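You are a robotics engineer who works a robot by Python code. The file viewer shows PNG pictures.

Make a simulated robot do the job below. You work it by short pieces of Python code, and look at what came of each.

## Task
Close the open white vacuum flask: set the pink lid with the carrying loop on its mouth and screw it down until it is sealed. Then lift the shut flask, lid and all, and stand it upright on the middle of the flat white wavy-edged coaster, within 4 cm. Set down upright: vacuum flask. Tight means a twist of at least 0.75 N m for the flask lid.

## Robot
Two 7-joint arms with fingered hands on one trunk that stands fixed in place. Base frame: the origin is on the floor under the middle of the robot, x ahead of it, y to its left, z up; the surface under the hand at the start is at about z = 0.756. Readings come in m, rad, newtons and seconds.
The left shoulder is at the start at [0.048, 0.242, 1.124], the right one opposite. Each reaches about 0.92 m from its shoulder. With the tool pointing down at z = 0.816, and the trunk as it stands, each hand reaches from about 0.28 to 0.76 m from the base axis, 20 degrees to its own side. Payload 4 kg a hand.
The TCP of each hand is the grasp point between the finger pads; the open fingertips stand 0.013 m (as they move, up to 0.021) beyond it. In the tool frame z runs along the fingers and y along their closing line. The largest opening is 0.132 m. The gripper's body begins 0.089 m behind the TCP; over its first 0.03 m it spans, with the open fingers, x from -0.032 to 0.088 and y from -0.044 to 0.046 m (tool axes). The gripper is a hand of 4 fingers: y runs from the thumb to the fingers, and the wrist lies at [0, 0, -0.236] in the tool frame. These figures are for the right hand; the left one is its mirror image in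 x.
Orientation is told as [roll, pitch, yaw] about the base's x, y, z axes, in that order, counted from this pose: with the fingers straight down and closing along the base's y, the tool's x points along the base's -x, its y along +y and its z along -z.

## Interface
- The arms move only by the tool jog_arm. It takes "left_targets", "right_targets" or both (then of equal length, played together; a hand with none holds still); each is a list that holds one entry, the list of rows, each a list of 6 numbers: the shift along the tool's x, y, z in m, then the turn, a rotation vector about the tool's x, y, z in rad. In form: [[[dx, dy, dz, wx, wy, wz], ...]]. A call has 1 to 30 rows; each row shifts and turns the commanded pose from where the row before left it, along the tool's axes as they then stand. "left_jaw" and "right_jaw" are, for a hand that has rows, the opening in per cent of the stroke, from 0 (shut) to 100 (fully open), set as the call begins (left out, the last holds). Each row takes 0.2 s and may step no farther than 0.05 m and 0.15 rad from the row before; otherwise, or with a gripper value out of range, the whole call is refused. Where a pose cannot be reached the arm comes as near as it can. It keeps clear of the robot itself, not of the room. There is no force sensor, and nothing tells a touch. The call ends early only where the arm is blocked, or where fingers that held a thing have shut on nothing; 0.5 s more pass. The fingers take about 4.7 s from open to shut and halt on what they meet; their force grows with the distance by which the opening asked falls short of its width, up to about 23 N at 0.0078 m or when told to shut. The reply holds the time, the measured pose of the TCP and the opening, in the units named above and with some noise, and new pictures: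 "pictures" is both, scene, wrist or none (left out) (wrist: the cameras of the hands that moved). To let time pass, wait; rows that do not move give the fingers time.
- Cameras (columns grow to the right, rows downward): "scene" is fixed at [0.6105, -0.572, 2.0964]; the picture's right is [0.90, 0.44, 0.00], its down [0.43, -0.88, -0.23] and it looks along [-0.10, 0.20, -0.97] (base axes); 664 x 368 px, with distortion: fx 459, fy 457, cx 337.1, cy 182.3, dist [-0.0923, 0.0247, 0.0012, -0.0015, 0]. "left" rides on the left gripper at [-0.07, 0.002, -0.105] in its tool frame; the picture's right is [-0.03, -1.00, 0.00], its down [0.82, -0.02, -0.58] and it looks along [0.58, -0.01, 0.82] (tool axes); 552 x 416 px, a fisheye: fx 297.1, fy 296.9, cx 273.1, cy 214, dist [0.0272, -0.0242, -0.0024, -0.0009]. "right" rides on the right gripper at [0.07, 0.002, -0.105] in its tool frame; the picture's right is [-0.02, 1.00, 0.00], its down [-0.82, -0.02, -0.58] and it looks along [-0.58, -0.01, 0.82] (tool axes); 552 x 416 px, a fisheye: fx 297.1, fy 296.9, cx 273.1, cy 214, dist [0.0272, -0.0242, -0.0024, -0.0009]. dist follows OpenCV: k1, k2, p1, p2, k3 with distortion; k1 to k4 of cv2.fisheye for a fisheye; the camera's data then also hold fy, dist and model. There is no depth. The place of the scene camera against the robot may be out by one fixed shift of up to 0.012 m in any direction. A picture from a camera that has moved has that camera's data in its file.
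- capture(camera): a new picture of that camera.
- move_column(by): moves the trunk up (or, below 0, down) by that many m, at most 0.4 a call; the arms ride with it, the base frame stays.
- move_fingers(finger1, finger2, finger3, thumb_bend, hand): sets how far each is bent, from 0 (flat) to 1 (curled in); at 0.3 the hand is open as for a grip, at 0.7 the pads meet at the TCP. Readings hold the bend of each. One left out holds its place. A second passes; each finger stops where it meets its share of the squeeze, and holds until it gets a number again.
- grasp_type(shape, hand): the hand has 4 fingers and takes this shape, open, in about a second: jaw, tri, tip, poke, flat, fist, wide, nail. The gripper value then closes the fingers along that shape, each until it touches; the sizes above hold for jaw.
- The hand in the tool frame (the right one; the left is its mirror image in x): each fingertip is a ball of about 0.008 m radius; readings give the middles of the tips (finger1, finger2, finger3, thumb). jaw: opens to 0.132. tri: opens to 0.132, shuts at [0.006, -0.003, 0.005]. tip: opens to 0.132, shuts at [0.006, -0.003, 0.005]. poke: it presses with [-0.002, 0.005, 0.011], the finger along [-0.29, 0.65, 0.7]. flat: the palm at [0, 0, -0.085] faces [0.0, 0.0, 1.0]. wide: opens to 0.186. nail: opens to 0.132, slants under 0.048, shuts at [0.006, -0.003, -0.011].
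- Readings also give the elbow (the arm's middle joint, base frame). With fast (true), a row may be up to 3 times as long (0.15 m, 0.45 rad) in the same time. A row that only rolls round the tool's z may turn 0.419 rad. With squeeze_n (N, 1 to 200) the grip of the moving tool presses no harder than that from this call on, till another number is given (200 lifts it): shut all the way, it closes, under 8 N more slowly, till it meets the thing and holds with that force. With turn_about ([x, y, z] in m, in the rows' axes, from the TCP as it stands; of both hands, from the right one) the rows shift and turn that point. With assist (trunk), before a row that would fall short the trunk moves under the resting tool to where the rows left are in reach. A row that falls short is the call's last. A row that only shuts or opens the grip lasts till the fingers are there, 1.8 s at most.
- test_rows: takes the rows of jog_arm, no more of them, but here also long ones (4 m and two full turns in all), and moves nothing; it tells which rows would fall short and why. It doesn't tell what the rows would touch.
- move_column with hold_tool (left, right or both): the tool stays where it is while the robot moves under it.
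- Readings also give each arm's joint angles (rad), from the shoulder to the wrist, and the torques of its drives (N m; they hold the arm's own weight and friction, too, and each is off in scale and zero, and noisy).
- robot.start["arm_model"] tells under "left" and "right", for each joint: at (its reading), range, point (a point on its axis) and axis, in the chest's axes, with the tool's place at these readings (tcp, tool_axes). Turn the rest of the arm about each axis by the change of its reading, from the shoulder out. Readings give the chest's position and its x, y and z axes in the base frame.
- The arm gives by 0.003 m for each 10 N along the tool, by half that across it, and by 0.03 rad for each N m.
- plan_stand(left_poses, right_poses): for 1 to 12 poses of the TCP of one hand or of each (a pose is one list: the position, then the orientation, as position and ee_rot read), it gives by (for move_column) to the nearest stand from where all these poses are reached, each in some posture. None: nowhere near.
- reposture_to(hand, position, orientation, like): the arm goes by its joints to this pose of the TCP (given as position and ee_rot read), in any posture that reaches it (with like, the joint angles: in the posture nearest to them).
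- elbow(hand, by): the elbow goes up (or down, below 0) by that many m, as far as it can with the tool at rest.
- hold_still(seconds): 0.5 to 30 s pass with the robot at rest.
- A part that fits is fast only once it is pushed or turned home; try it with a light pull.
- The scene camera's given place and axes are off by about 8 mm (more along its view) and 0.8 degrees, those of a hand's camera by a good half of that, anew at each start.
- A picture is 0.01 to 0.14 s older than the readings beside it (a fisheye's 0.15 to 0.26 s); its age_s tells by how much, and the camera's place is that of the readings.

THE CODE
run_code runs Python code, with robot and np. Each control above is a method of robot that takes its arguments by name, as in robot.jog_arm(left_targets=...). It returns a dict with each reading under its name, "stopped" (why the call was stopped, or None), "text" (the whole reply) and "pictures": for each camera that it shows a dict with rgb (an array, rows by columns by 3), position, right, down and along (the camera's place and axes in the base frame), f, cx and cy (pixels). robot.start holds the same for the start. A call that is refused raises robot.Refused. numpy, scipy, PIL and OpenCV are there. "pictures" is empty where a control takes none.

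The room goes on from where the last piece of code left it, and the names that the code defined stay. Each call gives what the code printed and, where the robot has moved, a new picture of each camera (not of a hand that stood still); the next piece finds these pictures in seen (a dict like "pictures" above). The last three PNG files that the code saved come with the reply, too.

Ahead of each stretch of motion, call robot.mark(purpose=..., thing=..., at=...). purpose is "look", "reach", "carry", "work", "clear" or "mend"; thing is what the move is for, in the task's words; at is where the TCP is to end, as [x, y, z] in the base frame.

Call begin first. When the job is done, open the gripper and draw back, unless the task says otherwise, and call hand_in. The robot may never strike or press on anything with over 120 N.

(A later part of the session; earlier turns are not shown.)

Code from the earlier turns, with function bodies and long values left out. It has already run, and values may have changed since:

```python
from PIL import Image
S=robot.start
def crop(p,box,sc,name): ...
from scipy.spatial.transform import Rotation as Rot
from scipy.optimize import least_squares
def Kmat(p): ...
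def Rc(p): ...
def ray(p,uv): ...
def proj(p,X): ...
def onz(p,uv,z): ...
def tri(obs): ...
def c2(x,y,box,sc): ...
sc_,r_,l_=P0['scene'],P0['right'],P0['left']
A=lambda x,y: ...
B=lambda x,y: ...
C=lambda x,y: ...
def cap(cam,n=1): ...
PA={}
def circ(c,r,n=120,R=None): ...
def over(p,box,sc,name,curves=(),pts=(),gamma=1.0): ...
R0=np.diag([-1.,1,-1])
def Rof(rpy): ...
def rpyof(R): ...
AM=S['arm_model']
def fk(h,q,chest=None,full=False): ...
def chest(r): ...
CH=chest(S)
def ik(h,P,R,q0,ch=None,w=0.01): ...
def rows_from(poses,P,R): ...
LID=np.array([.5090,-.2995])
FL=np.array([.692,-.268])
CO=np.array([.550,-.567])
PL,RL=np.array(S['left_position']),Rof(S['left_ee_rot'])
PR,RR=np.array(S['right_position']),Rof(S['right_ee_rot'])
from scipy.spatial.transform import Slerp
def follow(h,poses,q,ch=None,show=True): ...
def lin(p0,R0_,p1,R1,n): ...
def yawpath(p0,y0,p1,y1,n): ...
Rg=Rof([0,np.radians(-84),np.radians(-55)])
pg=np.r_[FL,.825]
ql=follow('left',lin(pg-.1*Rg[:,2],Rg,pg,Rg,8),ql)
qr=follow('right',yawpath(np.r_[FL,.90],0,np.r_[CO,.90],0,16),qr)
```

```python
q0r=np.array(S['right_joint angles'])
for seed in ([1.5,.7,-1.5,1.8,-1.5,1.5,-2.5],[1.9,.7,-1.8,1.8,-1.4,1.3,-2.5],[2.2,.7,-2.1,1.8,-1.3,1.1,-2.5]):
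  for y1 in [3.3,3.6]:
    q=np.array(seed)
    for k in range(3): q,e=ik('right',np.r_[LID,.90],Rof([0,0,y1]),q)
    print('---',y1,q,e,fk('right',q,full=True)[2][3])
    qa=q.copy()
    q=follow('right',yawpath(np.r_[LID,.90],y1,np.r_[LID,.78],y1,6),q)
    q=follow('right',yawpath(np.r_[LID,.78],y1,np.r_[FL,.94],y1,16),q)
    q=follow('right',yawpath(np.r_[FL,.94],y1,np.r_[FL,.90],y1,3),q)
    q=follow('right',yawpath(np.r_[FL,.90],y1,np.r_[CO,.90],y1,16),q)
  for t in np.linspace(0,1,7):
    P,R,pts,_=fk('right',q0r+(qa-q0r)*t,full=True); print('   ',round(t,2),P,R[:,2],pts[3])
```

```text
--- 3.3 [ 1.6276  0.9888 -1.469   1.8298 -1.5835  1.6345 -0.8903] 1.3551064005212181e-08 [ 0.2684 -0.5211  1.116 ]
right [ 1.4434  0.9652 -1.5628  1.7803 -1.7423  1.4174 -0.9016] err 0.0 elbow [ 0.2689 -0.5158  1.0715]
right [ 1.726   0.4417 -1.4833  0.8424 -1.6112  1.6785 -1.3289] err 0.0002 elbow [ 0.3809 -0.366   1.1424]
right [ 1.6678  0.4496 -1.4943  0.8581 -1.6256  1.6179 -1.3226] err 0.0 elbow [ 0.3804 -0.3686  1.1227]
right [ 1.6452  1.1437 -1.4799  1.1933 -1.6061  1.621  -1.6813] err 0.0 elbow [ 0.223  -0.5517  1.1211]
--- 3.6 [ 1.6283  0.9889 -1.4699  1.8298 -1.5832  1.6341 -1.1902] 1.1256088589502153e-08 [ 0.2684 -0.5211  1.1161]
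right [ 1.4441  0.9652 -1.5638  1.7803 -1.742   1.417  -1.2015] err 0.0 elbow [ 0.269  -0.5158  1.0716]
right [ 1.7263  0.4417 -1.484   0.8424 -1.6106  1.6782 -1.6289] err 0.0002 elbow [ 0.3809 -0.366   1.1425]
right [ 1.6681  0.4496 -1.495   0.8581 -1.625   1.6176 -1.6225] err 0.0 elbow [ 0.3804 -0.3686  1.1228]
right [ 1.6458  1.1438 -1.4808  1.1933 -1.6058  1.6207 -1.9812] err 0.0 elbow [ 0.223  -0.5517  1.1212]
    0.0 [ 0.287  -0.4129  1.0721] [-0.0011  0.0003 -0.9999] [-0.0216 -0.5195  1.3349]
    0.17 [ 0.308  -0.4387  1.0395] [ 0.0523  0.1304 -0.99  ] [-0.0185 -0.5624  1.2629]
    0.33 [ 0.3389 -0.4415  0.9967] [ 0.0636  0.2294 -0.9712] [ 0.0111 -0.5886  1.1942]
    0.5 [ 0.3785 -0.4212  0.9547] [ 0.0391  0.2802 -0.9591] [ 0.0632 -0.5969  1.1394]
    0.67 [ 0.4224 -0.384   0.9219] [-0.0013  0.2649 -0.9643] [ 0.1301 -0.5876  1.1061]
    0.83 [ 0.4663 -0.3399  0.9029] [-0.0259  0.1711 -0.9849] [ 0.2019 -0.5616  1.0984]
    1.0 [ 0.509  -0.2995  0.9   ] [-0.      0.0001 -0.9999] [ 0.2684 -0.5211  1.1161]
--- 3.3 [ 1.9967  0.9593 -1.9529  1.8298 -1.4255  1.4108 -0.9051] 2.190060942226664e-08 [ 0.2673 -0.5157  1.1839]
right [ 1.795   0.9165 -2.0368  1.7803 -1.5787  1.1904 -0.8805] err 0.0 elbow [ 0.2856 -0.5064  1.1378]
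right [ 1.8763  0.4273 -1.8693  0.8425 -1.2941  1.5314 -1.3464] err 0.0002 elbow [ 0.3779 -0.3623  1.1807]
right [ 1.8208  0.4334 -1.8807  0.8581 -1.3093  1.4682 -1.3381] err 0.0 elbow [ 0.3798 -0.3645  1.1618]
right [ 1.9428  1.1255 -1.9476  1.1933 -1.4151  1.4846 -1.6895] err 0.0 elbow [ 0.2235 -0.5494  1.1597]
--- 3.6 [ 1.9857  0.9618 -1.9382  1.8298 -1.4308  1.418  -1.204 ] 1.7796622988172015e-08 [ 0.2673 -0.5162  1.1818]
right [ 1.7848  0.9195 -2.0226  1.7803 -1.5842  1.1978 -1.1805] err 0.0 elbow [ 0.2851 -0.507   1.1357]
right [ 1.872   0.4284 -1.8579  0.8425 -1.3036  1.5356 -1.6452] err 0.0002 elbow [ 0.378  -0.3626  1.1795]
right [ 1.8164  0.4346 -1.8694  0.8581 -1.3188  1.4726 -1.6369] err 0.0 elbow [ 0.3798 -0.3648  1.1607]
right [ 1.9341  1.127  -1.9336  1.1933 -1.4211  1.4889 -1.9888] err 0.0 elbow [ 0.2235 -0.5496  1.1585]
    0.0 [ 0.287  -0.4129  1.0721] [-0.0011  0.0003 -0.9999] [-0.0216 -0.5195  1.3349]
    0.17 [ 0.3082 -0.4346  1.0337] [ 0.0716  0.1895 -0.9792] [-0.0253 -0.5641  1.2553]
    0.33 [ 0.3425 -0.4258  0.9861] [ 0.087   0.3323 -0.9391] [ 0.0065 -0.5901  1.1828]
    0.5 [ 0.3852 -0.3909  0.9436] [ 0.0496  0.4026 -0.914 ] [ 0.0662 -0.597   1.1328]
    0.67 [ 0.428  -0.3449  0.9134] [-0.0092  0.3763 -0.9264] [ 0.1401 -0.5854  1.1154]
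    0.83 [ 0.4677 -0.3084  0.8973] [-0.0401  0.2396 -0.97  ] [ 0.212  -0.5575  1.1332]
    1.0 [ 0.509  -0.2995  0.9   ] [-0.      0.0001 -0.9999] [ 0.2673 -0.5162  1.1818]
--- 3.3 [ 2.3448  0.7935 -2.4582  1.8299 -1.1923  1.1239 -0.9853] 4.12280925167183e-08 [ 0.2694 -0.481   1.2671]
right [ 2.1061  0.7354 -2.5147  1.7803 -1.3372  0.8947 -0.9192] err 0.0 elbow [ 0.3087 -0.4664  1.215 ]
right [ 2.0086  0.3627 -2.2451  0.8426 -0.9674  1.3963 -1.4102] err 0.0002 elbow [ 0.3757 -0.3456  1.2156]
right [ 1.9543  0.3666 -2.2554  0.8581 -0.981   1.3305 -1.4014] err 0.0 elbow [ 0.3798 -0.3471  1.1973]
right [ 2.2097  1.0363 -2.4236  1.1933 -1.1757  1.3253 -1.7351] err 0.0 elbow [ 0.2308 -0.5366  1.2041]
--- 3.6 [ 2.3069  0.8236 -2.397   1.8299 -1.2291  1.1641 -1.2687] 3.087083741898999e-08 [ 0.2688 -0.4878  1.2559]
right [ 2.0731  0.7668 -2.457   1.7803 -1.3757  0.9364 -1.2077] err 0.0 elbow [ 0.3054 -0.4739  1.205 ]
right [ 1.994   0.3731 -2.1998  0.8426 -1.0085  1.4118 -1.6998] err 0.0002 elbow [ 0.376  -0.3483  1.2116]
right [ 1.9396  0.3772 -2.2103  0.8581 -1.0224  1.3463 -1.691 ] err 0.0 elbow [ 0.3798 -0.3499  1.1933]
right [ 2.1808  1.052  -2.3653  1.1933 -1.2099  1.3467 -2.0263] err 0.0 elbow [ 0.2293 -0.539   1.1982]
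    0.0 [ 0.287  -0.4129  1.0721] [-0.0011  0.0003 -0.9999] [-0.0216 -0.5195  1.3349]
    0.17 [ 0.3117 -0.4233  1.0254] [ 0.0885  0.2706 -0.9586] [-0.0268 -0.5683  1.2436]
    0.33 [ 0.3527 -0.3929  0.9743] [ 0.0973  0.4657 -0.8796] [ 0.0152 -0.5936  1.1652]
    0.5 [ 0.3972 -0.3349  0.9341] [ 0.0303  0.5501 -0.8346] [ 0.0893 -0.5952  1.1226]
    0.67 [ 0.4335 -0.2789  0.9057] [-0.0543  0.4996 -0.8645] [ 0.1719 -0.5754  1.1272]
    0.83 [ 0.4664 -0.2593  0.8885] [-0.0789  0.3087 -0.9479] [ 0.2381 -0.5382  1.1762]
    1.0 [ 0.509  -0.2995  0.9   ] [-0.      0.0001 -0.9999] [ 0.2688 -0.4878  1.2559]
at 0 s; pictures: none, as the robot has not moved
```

```python
def bez(pts,n,ease=True):
    pts=np.array(pts,float); tt=np.linspace(0,1,400)
    from math import comb
    m=len(pts)-1
    C_=sum(comb(m,i)*((1-tt)**(m-i)*tt**i)[:,None]*pts[i] for i in range(m+1))
    s=np.r_[0,np.cumsum(np.linalg.norm(np.diff(C_,axis=0),axis=1))]; s/=s[-1]
    u=np.linspace(0,1,n+1)[1:]
    if ease: u=0.4*u+0.6*(3*u**2-2*u**3)
    return np.c_[[np.interp(u,s,C_[:,k]) for k in range(3)]].T,u
def curve(pts,Ra,Rb,n):
    X,u=bez(pts,n); s=Slerp([0,1],Rot.from_matrix([Ra,Rb]))
    return [(x,s(min(t,1)).as_matrix()) for x,t in zip(X,u)]
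for yaw,pit in [(-55,-84),(-58,-84),(-60,-84),(-62,-84),(-60,-80),(-62,-80),(-60,-75)]:
    Rg=Rof([0,np.radians(pit),np.radians(yaw)]); pg=np.r_[FL,.829]
    pre=pg-.085*Rg[:,2]
    ps=curve([PL,[.58,-.10,.98],pre-.08*Rg[:,2],pre],RL,Rg,17)+lin(pre,Rg,pg+.004*Rg[:,2],Rg,4)
    rows=rows_from(ps,PL,RL)
    print(yaw,pit,np.linalg.norm(np.array(rows)[:,:3],axis=1).max(),np.linalg.norm(np.array(rows)[:,3:],axis=1).max(),robot.test_rows(left_targets=[rows])['text'].split('\n')[0])
    q=follow('left',ps[:17],S['left_joint angles']); q=follow('left',ps[17:],q)
```

```text
-55 -84 0.02592267959737602 0.12999378157374272 every row is in reach
left [ 0.9304  0.1247 -1.1975  1.2689 -2.8623  0.0961 -1.0533] err 0.0001 elbow [0.3159 0.2576 0.8912]
left [ 1.0996 -0.1864 -1.3217  0.691  -2.8162 -0.143  -0.973 ] err 0.0004 elbow [0.3389 0.1472 0.9433]
-58 -84 0.025890732053983404 0.1318526419593954 every row is in reach
left [ 1.0156  0.1503 -1.3056  1.2271 -2.8623  0.0123 -0.942 ] err 0.0001 elbow [0.3325 0.2656 0.9125]
left [ 1.1498 -0.1903 -1.4239  0.6347 -2.8355 -0.2252 -0.8473] err 0.0005 elbow [0.3456 0.1452 0.9557]
-60 -84 0.02588133924832173 0.13313073005165738 every row is in reach
left [ 1.0662  0.1589 -1.3706  1.1948 -2.8623 -0.0468 -0.8786] err 0.0001 elbow [0.3417 0.2682 0.9256]
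left [ 1.1774 -0.2005 -1.4829  0.588  -2.8474 -0.2857 -0.7756] err 0.0006 elbow [0.3484 0.1415 0.9629]
-62 -84 0.025881501423306443 0.1344387884875215 every row is in reach
left [ 1.1186  0.1627 -1.4421  1.1589 -2.7894 -0.1104 -0.8854] err 0.0001 elbow [0.3505 0.2692 0.9394]
left [ 1.2117 -0.217  -1.5754  0.5315 -2.7865 -0.3552 -0.744 ] err 0.0007 elbow [0.3509 0.1358 0.9715]
-60 -80 0.02549929996141863 0.12912503560586402 every row is in reach
left [ 1.1486  0.176  -1.4518  1.2365 -2.7711  0.0314 -0.869 ] err 0.0001 elbow [0.3554 0.2738 0.9485]
left [ 1.2458 -0.1776 -1.6161  0.6484 -2.7329 -0.2115 -0.7434] err 0.0005 elbow [0.359  0.1493 0.9791]
-62 -80 0.02549953786939112 0.13050382249677106 every row is in reach
left [ 1.2044  0.1774 -1.5298  1.2019 -2.6265 -0.0376 -0.9447] err 0.0001 elbow [0.3636 0.2741 0.9637]
left [ 1.29   -0.1956 -1.743   0.6    -2.6055 -0.2871 -0.7463] err 0.0007 elbow [0.3621 0.1435 0.99  ]
-60 -75 0.0250728891468872 0.12422255264613535 every row is in reach
left [ 1.2477  0.1816 -1.5362  1.2703 -2.5567  0.1174 -0.9661] err 0.0001 elbow [0.3701 0.2756 0.9774]
left [ 1.359  -0.177  -1.833   0.6954 -2.4619 -0.1582 -0.7725] err 0.0007 elbow [0.3715 0.1505 1.0087]
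at 0 s; pictures: scene
```

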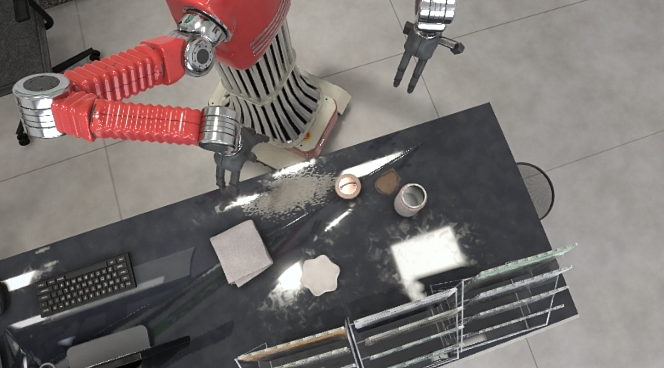

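```python
CMD={'left':(PL,RL),'right':(PR,RR)}
def meas(r,h): return np.array(r[h+'_position']),Rof(r[h+'_ee_rot'])
def show(r,h):
    print('t',r['t'],'stopped',r['stopped'],h,'pos',r[h+'_position'],'rot',r[h+'_ee_rot'],'w',r[h+'_gripper_width'])
    print('  q',r[h+'_joint angles'],'tau',r[h+'_joint torques'])
def go(h,ps,**kw):
    global last
    rows=rows_from(ps,*CMD[h])
    last=robot.jog_arm(**{h+'_targets':[rows]},**kw)
    CMD[h]=(np.array(ps[-1][0]),ps[-1][1]); show(last,h)
    print('  cmd',CMD[h][0],rpyof(CMD[h][1]))
    return last
Rg=Rof([0,np.radians(-80),np.radians(-60)]); pg=np.r_[FL,.829]; pre=pg-.085*Rg[:,2]
robot.mark(purpose='reach',thing='vacuum flask',at=pg.tolist())
r=go('left',curve([PL,[.58,-.10,.98],pre-.08*Rg[:,2],pre],RL,Rg,16))
print(r['text'])
```

```text
t 4.3 stopped None left pos [0.6492, -0.1947, 0.8453] rot [-0.01, -1.392, -1.036] w 0.1319
  q [1.15, 0.183, -1.443, 1.255, -2.637, 0.049, -1.004] tau [12.06, -1.35, 8.68, 4.47, 0.21, -1.29, -0.2]
  cmd [ 0.6501 -0.1955  0.8438] [ 0.     -1.3963 -1.0472]
t: 4.3
left_position: [0.6492, -0.1947, 0.8453]
left_ee_rot: [-0.01, -1.392, -1.036]
left_gripper_width: 0.1319
left_shape: jaw
left_bend: [0.3, 0.3, 0.3, 0.3]
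left_fingertips: [[-0.0181, 0.0739, 0.0052], [0.0178, 0.0743, 0.0047], [0.0175, -0.0733, 0.0052], [-0.0177, -0.0738, 0.0046]]
left_joint angles: [1.15, 0.183, -1.443, 1.255, -2.637, 0.049, -1.004]
left_joint torques: [12.06, -1.35, 8.68, 4.47, 0.21, -1.29, -0.2]
left_elbow: [0.3527, 0.2782, 0.948]
right_position: [0.2874, -0.4122, 1.0695]
right_ee_rot: [0.0, 0.002, 0.0]
right_gripper_width: 0.1318
right_shape: jaw
right_bend: [0.3, 0.3, 0.3, 0.3]
right_fingertips: [[0.0183, 0.0745, 0.0058], [-0.0182, 0.0739, 0.0043], [-0.0181, -0.0747, 0.0048], [0.0181, -0.0743, 0.0049]]
right_joint angles: [0.565, 2.26, -0.206, 2.262, -0.887, 1.431, 1.977]
right_joint torques: [2.07, 8.41, 5.68, -5.84, 0.06, 0.06, -0.02]
right_elbow: [-0.022, -0.5191, 1.336]
left joints allow a turn about the tool's z of: [2.269, -4.363]
trunk travel left (down, up): [-0.352, 0.404]
chest position: [0.0296, -0.0003, 1.1246]
chest axes: [[0.994, -0.0001, -0.1095], [0.0001, 1.0, 0.0001], [0.1095, -0.0001, 0.994]]
at 4 s; pictures: scene, left
```

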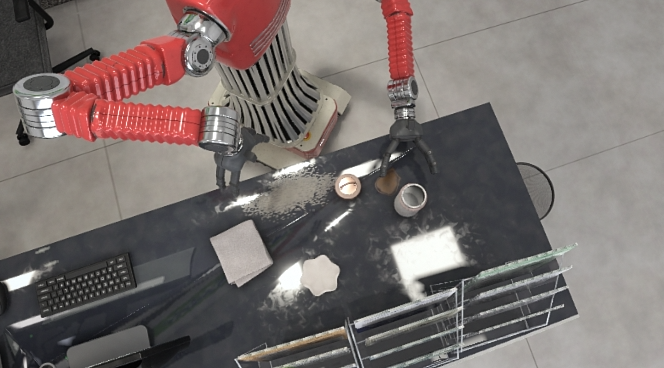

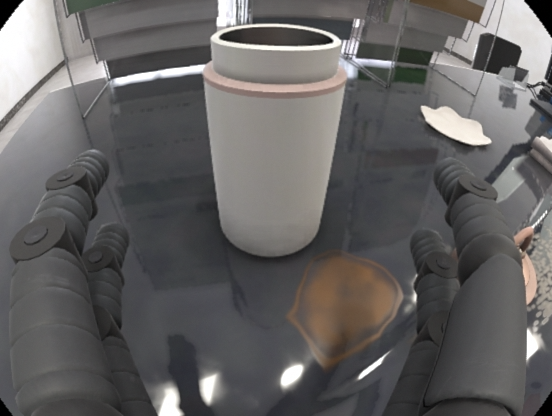

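```python
L1,_=cap('left',4); rL1=r
print(L1['position'],L1['along'])
def tips(r,h):
    P,R=meas(r,h); return [P+R@np.array(t) for t in r[h+'_fingertips']]
def ball(p,c,rad=.008):
    d=c-p['position'];d/=np.linalg.norm(d);u=np.cross(d,[0,0,1.]);u/=np.linalg.norm(u);v=np.cross(d,u)
    return circ(c,rad,40,np.c_[u,v,d])
cv=[circ([*FL,.893],.0335),circ([*FL,.875],.0385),circ([*FL,.756],.0375)]+[ball(L1,t) for t in tips(r,'left')]
over(L1,(0,0,552,416),2,'a.png',cv)
over(L1,(185,10,365,270),5,'b.png',cv)
```

```text
[ 0.604  -0.1137  0.931 ] [ 0.3382 -0.613  -0.714 ]
at 4 s; pictures: a.png, b.png
```

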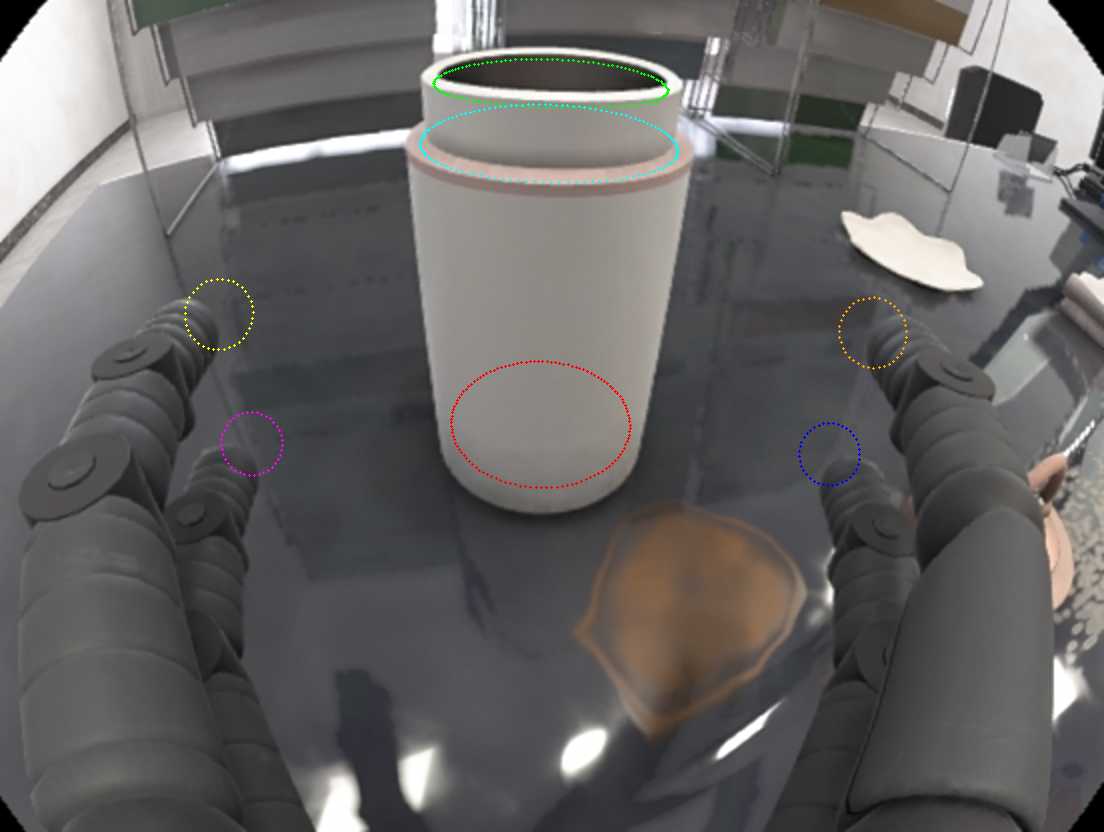

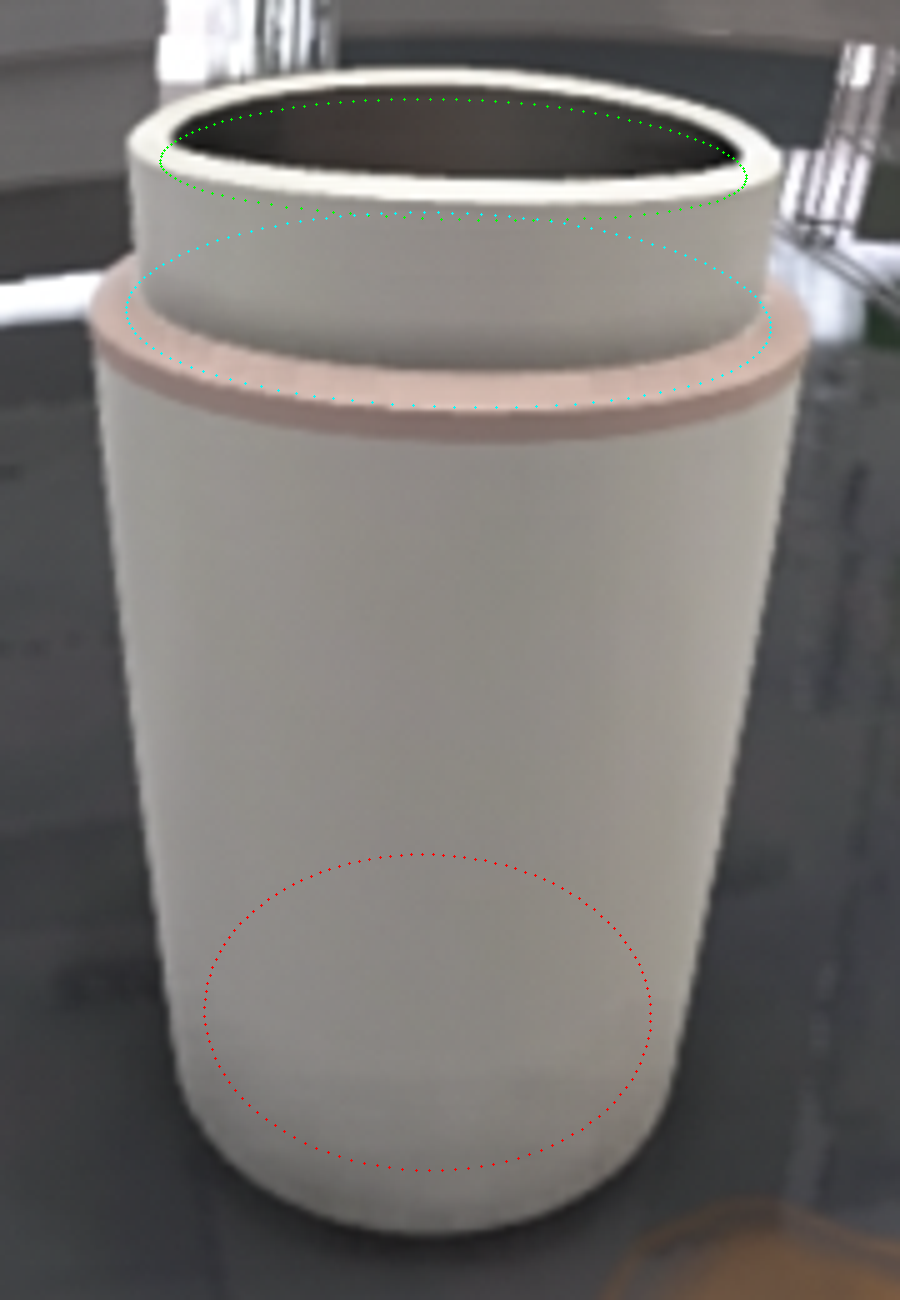

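```python
def tile(items,name,sc,gamma=.5):
    ims=[]
    for p,box,cv in items:
        over(p,box,sc,'/tmp/t.png',cv,gamma=gamma); ims.append(Image.open('/tmp/t.png').copy())
    W=sum(i.width for i in ims);H=max(i.height for i in ims); o=Image.new('RGB',(W,H));x=0
    for i in ims:o.paste(i,(x,0));x+=i.width
    o.save(name)
tile([(L1,(60,135,140,265),[]),(L1,(400,135,480,265),[])],'a.png',8,.7)
tile([(PA['right'],(80,135,160,265),[]),(PA['right'],(390,135,470,265),[])],'b.png',8,.5)
over(L1,(270,230,420,380),6,'c.png')
```

```text
at 4 s; pictures: t.png, b.png, c.png
```

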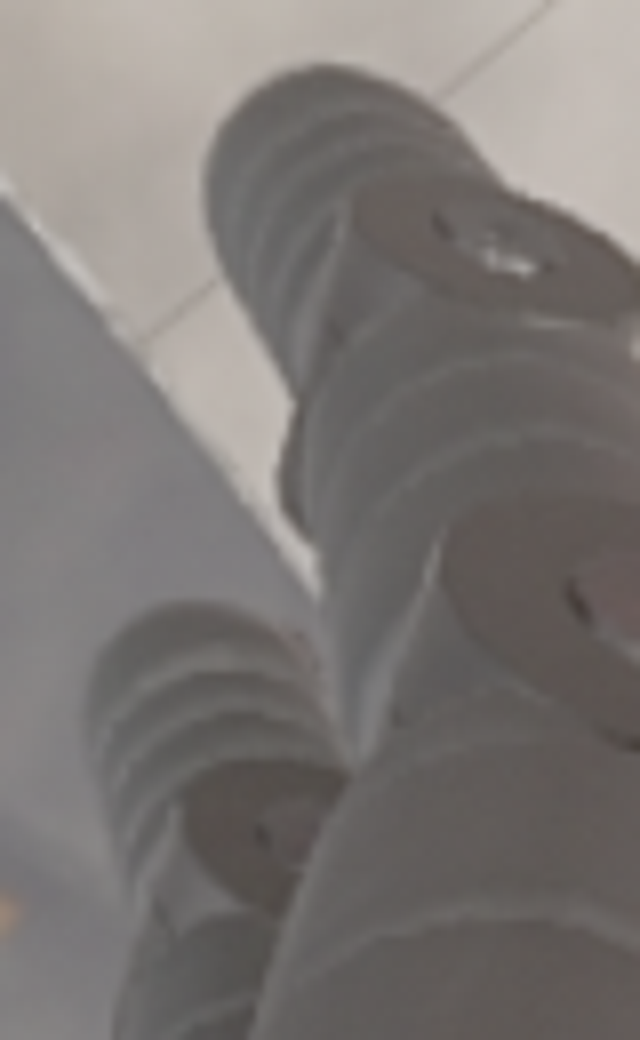

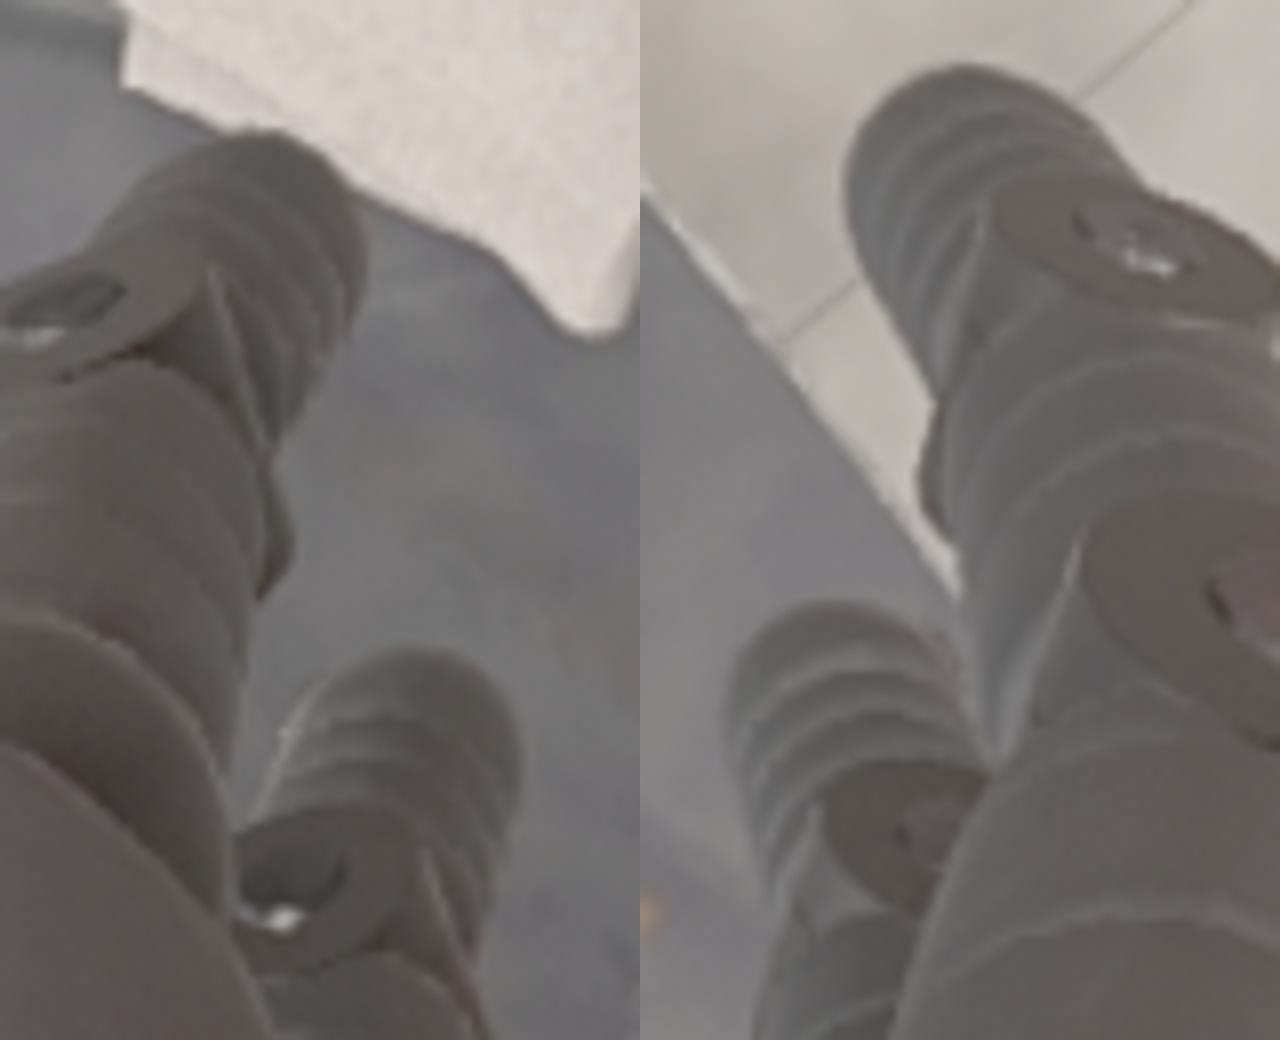

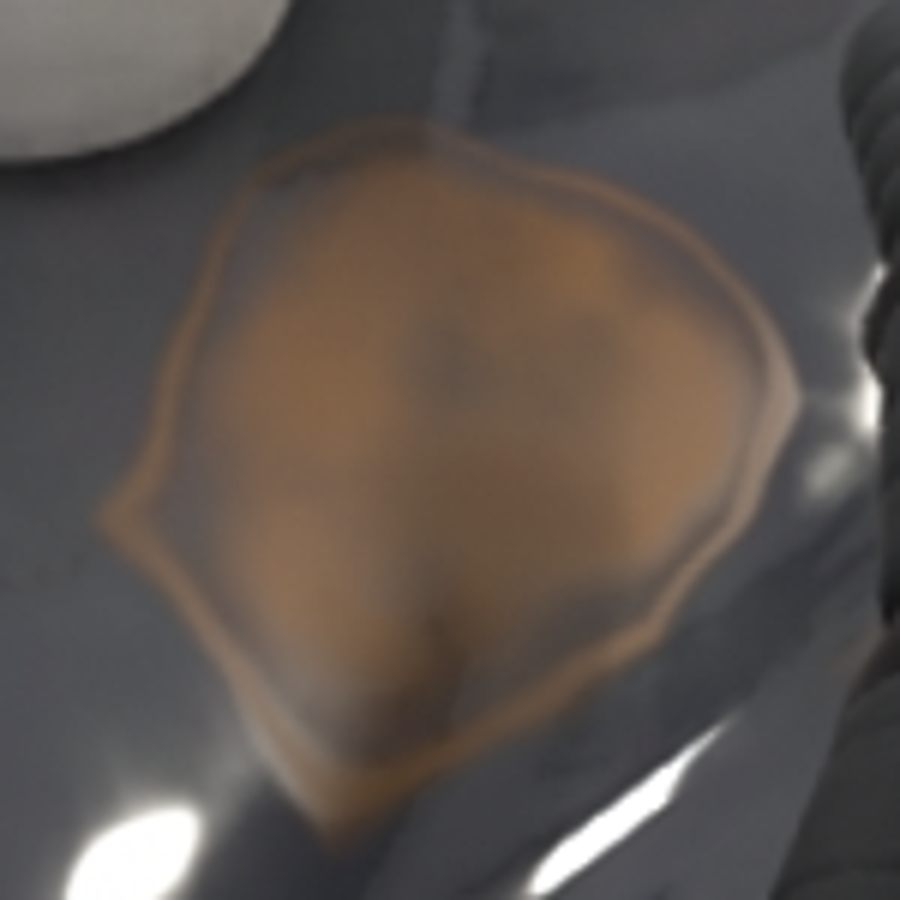

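```python
def adj(p,d):
    q=dict(p); R=Rc(p); q['position']=np.array(p['position'])+R.T@d[:3]
    R2=Rot.from_rotvec(d[3:6]).as_matrix().T@R
    q['right'],q['down'],q['along']=R2; return q
def cdist(uv,C_):
    a=C_[:-1];b=C_[1:];d=b-a
    t=np.clip(((uv[:,None]-a)*d).sum(2)/np.maximum((d*d).sum(1),1e-12),0,1)
    e=uv[:,None]-(a+t[...,None]*d); n=np.linalg.norm(e,axis=2); i=n.argmin(1); k=np.arange(len(uv))
    return n[k,i]*np.sign(e[k,i,0]*d[i,1]-e[k,i,1]*d[i,0])
def pp(l,box,sc): return np.array([c2(x,y,box,sc) for x,y in l])
IM={'s0':('scene',PA['scene']),'r0':('right',PA['right']),'l0':('left',PA['left']),'l1':('left',L1)}
OBS=[
('l1','mouth',pp([(128,146),(165,108),(250,82),(340,70),(440,67),(560,76),(660,96),(740,127),(781,165),(740,188),(660,200),(560,204),(450,201),(340,195),(230,180),(160,165)],(185,10),5)),
('l1','inner',pp([(172,141),(250,100),(440,84),(650,110),(742,158),(650,176),(450,177),(250,160)],(185,10),5)),
('l1','sh',pp([(90,315),(110,275),(130,355),(240,391),(350,405),(450,410),(560,408),(660,397),(760,371),(811,330),(790,290)],(185,10),5)),
('l1','base',pp([(190,1115),(240,1175),(320,1218),(425,1236),(530,1220),(610,1180),(660,1125)],(185,10),5)),
('r0','mouth',pp([(305,945),(335,898),(385,872),(450,864),(505,877),(521,908),(490,950),(440,976),(380,985),(325,972)],(290,180),6)),
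('r0','inner',pp([(320,942),(360,897),(440,876),(505,908),(465,950),(385,971)],(290,180),6)),
('r0','sh',pp([(279,900),(310,853),(370,818),(440,806),(500,820),(525,855)],(290,180),6)),
('r0','base',pp([(245,590),(280,555),(350,533),(400,537),(435,560)],(290,180),6)),
('r0','lidtop',pp([(191,240),(215,170),(270,126),(340,110),(410,128),(458,205),(435,268),(305,335),(230,311)],(290,180),6)),
('r0','lidbot',pp([(200,140),(255,90),(330,71),(390,85)],(290,180),6)),
('l0','mouth',pp([(628,20),(640,100),(680,180),(730,225),(780,236),(830,205),(858,120),(848,55)],(390,0),6)),
('l0','inner',pp([(647,20),(665,115),(720,190),(780,208),(825,170),(840,100)],(390,0),6)),
('l0','base',pp([(272,30),(290,105),(330,158),(380,184)],(390,0),6)),
('l0','lidtop',pp([(302,750),(325,670),(375,618),(435,599),(500,628),(532,710),(460,855),(400,873),(330,838)],(390,0),6)),
('l0','lidbot',pp([(266,730),(285,650),(335,598),(390,580)],(390,0),6)),
('s0','lidtop',pp([(93,237),(125,155),(207,123),(290,155),(323,237),(290,317),(207,350),(125,317)],(325,160),9)),
('s0','mouth',pp([(692,318),(725,240),(803,210),(882,243),(915,320),(882,400),(803,432),(724,398)],(325,160),9)),
]
PTS=[('l1',0,c2(335,850,(270,230),6)),('l0',0,C(60,290)),('r0',0,B(620,410)),('s0',0,c2(608,68,(325,160),9)),
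     ('l1',1,c2(97,520,(270,230),6)),('l0',1,C(148,165)),('s0',1,c2(685,163,(325,160),9)),
     ('l1',2,c2(802,398,(270,230),6)),('l0',2,C(292,447))]
# fingertip outlines (left picture at 2x, right at 8x)
TIP=[('l1',tips(rL1,'left')[0],pp([(186,299),(207,308),(217,332)],(0,0),2)),('l1',tips(rL1,'left')[1],pp([(228,447),(250,456),(258,478)],(0,0),2)),
     ('l1',tips(rL1,'left')[2],pp([(850,458),(828,468),(821,490)],(0,0),2)),('l1',tips(rL1,'left')[3],pp([(897,316),(876,326),(868,348)],(0,0),2)),
     ('r0',tips(S,'right')[0],pp([(325,64),(238,105),(204,190)],(390,135),8)),('r0',tips(S,'right')[1],pp([(195,600),(113,636),(84,720)],(390,135),8)),
     ('r0',tips(S,'right')[2],pp([(425,648),(497,682),(525,760)],(80,135),8)),('r0',tips(S,'right')[3],pp([(260,131),(335,168),(368,245)],(80,135),8))]
names=['fx','fy','zm','rm','ri','zs','rs','rb','zt','lx','ly','zl','rl','rt','dzt']
x0=np.r_[np.zeros(18),.692,-.268,.893,.034,.03,.875,.039,.038,.756,.509,-.2995,.777,.0385,.008,0,.605,-.18,.645,-.195,.62,-.26]
def model(x):
    g=dict(zip(names,x[18:33]))
    return g,{'mouth':circ([g['fx'],g['fy'],g['zm']],g['rm']),'inner':circ([g['fx'],g['fy'],g['zm']],g['ri']),'sh':circ([g['fx'],g['fy'],g['zs']],g['rs']),'base':circ([g['fx'],g['fy'],g['zt']],g['rb']),
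      'lidtop':circ([g['lx'],g['ly'],g['zl']],g['rl']),'lidbot':circ([g['lx'],g['ly'],g['zt']],g['rl'])}
def res(x,v=False):
    D={'scene':x[:6],'right':x[6:12],'left':x[12:18]}; g,M=model(x)
    I={k:adj(p,D[c]) for k,(c,p) in IM.items()}; o=[]
    for k,n,uv in OBS:
        e=cdist(uv,proj(I[k],M[n])); o.append(e/.5)
        if v: print(k,n,e.round(1))
    for k,i,uv in PTS:
        e=proj(I[k],[x[33+2*i],x[34+2*i],g['zt']])[0]-uv; o.append(e/.8)
        if v: print(k,i,e.round(1))
    for k,c,uv in TIP:
        e=cdist(uv,proj(I[k],ball(I[k],c,g['rt']))); o.append(e/1.5)
        if v: print(k,'tip',e.round(1))
    o+=[x[:6]/[.01,.01,.016,.012,.012,.012],x[6:12]/[.004,.004,.007,.007,.007,.007],x[12:18]/[.004,.004,.007,.007,.007,.007],[(g['zt']-.756)/.003,(g['rt']-.008)/.001,g['dzt']/.001]]
    return np.concatenate(o)
s=least_squares(res,x0,x_scale=.001); res(s.x,True); X=s.x
sd=np.sqrt(np.diag(np.linalg.inv(s.jac.T@s.jac)))
print(X[:18].reshape(3,6)); print({k:(round(v,4),round(e,4)) for k,v,e in zip(names,X[18:],sd[18:])})
```

```text
l1 mouth [ 0.6  0.4 -0.6 -1.  -1.1 -0.9 -0.3  1.1  0.8 -0.3 -0.7 -0.8 -0.5 -0.5  0.2  0.2]
l1 inner [-0.7  1.   1.   1.1 -1.5  0.8  1.5  1.3]
l1 sh [-0.2  0.8 -0.4 -0.5 -0.2  0.   0.3  0.6  0.7 -0.5  0. ]
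l1 base [-0.6 -0.2  0.2  0.4  0.5  0.1 -0.5]
r0 mouth [ 0.1 -0.1 -0.4  0.1  0.2 -0.  -0.3 -0.6 -0.5 -0.1]
r0 inner [-0.2  0.2  0.4 -0.   0.4  0.5]
r0 sh [-0.5  0.3 -0.1 -0.1  0.2 -0.4]
r0 base [0.4 0.2 0.3 0.1 0.1]
r0 lidtop [ 0.2 -0.1 -0.2 -0.   0.1 -0.   0.3 -0.2  0.1]
r0 lidbot [-0.  -0.3 -0.5 -0.5]
l0 mouth [-0.1 -0.3 -0.3 -0.2  0.1  0.4 -0.2 -0.1]
l0 inner [-0.3 -0.3  0.   0.5  0.8  0.2]
l0 base [ 1.1 -0.1 -0.6 -0.4]
l0 lidtop [ 0.3  0.   0.1 -0.2 -0.   0.2 -0.   0.2  0.7]
l0 lidbot [ 0.  -0.5 -0.2 -0.1]
s0 lidtop [ 0.3 -0.   0.  -0.1  0.2  0.1  0.1  0.1]
s0 mouth [ 0.2  0.1 -0.  -0.1  0.   0.2 -0.1 -0.1]
l1 0 [ 0.5 -0.4]
l0 0 [-1.  -0.1]
r0 0 [0.4 1.1]
s0 0 [ 0.6 -0.5]
l1 1 [ 0.3 -0.2]
l0 1 [-0.5 -0.5]
s0 1 [-0.  -0.3]
l1 2 [ 0.3 -0.6]
l0 2 [-1.3 -0.2]
l1 tip [ 0.8  0.2 -0.4]
l1 tip [-1.8 -0.   1.5]
l1 tip [-5.  -1.9  1.9]
l1 tip [-0.4  0.3  0.6]
r0 tip [ 0.1 -0.2  0.7]
r0 tip [-0.1  0.1  0.7]
r0 tip [-0.9  0.7  2. ]
r0 tip [ 0.4 -0.1 -0. ]
[[-0.0023  0.0003 -0.0126 -0.001  -0.0003 -0.008 ]
 [ 0.0021  0.0023 -0.0038  0.0054  0.0027 -0.0016]
 [-0.0014 -0.0056  0.0123  0.0007  0.0116  0.0106]]
{'fx': (np.float64(0.6884), np.float64(0.0004)), 'fy': (np.float64(-0.264), np.float64(0.0006)), 'zm': (np.float64(0.895), np.float64(0.0004)), 'rm': (np.float64(0.034), np.float64(0.0002)), 'ri': (np.float64(0.0288), np.float64(0.0002)), 'zs': (np.float64(0.8772), np.float64(0.0004)), 'rs': (np.float64(0.0385), np.float64(0.0002)), 'rb': (np.float64(0.0384), np.float64(0.0004)), 'zt': (np.float64(0.76), np.float64(0.0007)), 'lx': (np.float64(0.5077), np.float64(0.0005)), 'ly': (np.float64(-0.2964), np.float64(0.0007)), 'zl': (np.float64(0.779), np.float64(0.0007)), 'rl': (np.float64(0.0387), np.float64(0.0002)), 'rt': (np.float64(0.007), np.float64(0.0003)), 'dzt': (np.float64(0.0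), np.float64(0.001))}
at 4 s; pictures: none, as the robot has not moved
```

```python
S1,_=cap('scene',4)
D={'scene':X[:6].copy(),'right':X[6:12].copy(),'left':X[12:18].copy()}
p=adj(S1,D['scene']); g,M=model(X)
P,R=meas(rL1,'left')
grid=[np.array([P+R@np.array([-.018,y,z]) for z in np.arange(-.12,.021,.01)]) for y in (-.074,-.04,0,.04,.074)]
over(p,(360,100,460,230),8,'a.png',[M['mouth'],M['base']]+grid,gamma=.6)
```

```text
at 4 s; pictures: a.png
```

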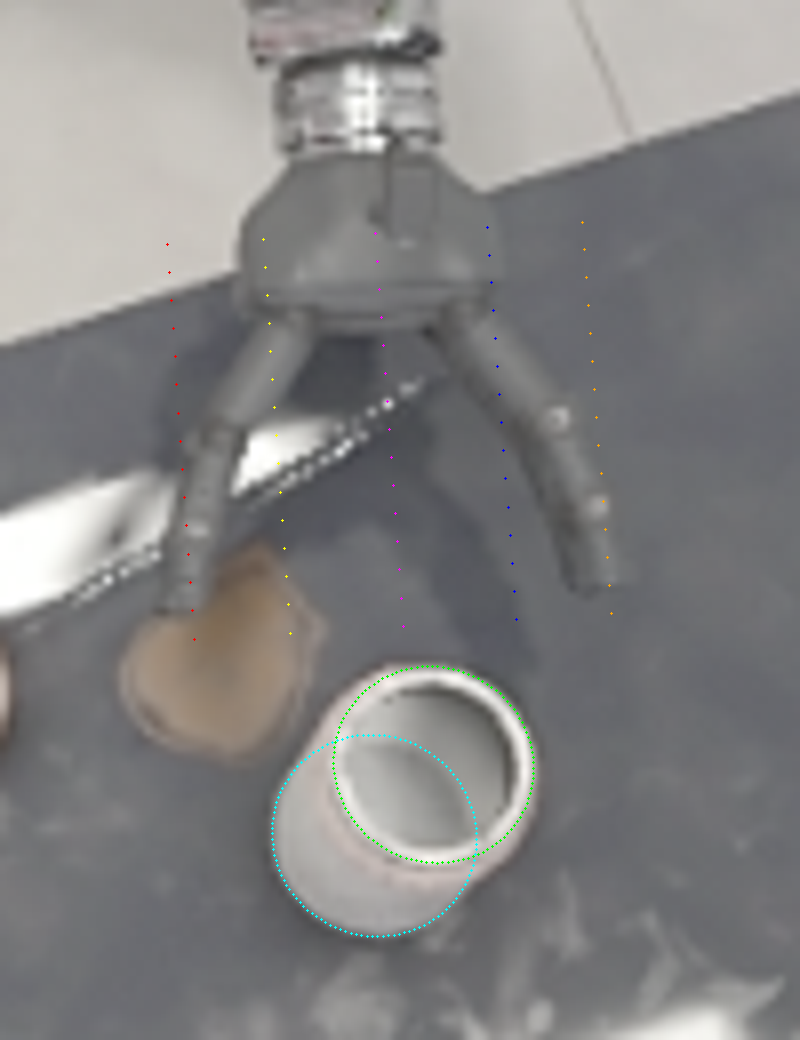

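```python
FL=np.array([.6884,-.264]); LID=np.array([.5077,-.2964])
pg=np.r_[FL,.830]-.001*Rg[:,2]
robot.mark(purpose='reach',thing='vacuum flask',at=pg.tolist())
r=go('left',curve([CMD['left'][0],pg],Rg,Rg,5),left_jaw=82)
Pm,Rm=meas(r,'left'); off=Rm.T@(np.r_[FL,.83]-Pm); print('flask in tool',off)
if abs(off[1])<.003 and r['stopped'] is None:
    r=go('left',[CMD['left']],left_jaw=0)
print(r['left_fingertips'],r['left_bend'])
```

```text
t 5.8 stopped None left pos [0.6866, -0.2628, 0.8318] rot [-0.011, -1.391, -1.035] w 0.1034
  q [1.279, -0.113, -1.681, 0.778, -2.389, -0.168, -1.019] tau [12.75, -3.23, 7.1, 2.1, 0.22, -1.31, -0.28]
  cmd [ 0.6879 -0.2631  0.8302] [-0.     -1.3963 -1.0472]
flask in tool [0.0014 0.001  0.0022]
t 8.4 stopped None left pos [0.6868, -0.2627, 0.8319] rot [-0.004, -1.391, -1.041] w 0.0673
  q [1.279, -0.113, -1.679, 0.78, -2.391, -0.166, -1.019] tau [13.02, -3.23, 6.68, 1.87, 0.4, -1.07, -0.19]
  cmd [ 0.6879 -0.2631  0.8302] [-0.     -1.3963 -1.0472]
[[-0.0176, 0.0435, 0.0048], [0.0181, 0.0439, 0.0049], [0.0175, -0.0419, 0.0047], [-0.019, -0.0397, 0.0051]] [0.48, 0.48, 0.5, 0.5]
at 8 s; pictures: scene, left
```

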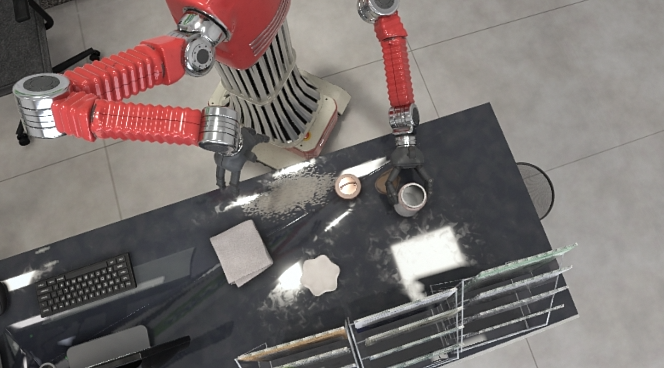

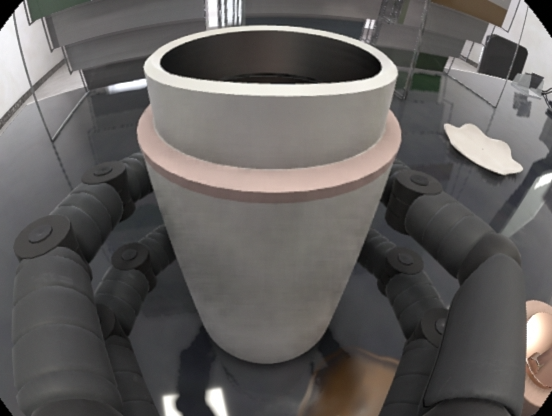

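```python
rL2=r
L2,_=cap('left',4); S2,_=cap('scene',4); R2,_=cap('right',4)
cv=[M['mouth'],M['sh'],M['base'],M['inner']]
p=adj(L2,D['left'])
over(p,(0,0,552,416),2,'a.png',cv+[ball(p,t,.007) for t in tips(rL2,'left')])
over(adj(S2,D['scene']),(370,140,450,230),10,'b.png',cv,gamma=.6)
over(adj(R2,D['right']),(310,250,420,360),8,'c.png',cv,gamma=.6)
```

```text
at 8 s; pictures: a.png, b.png, c.png
```

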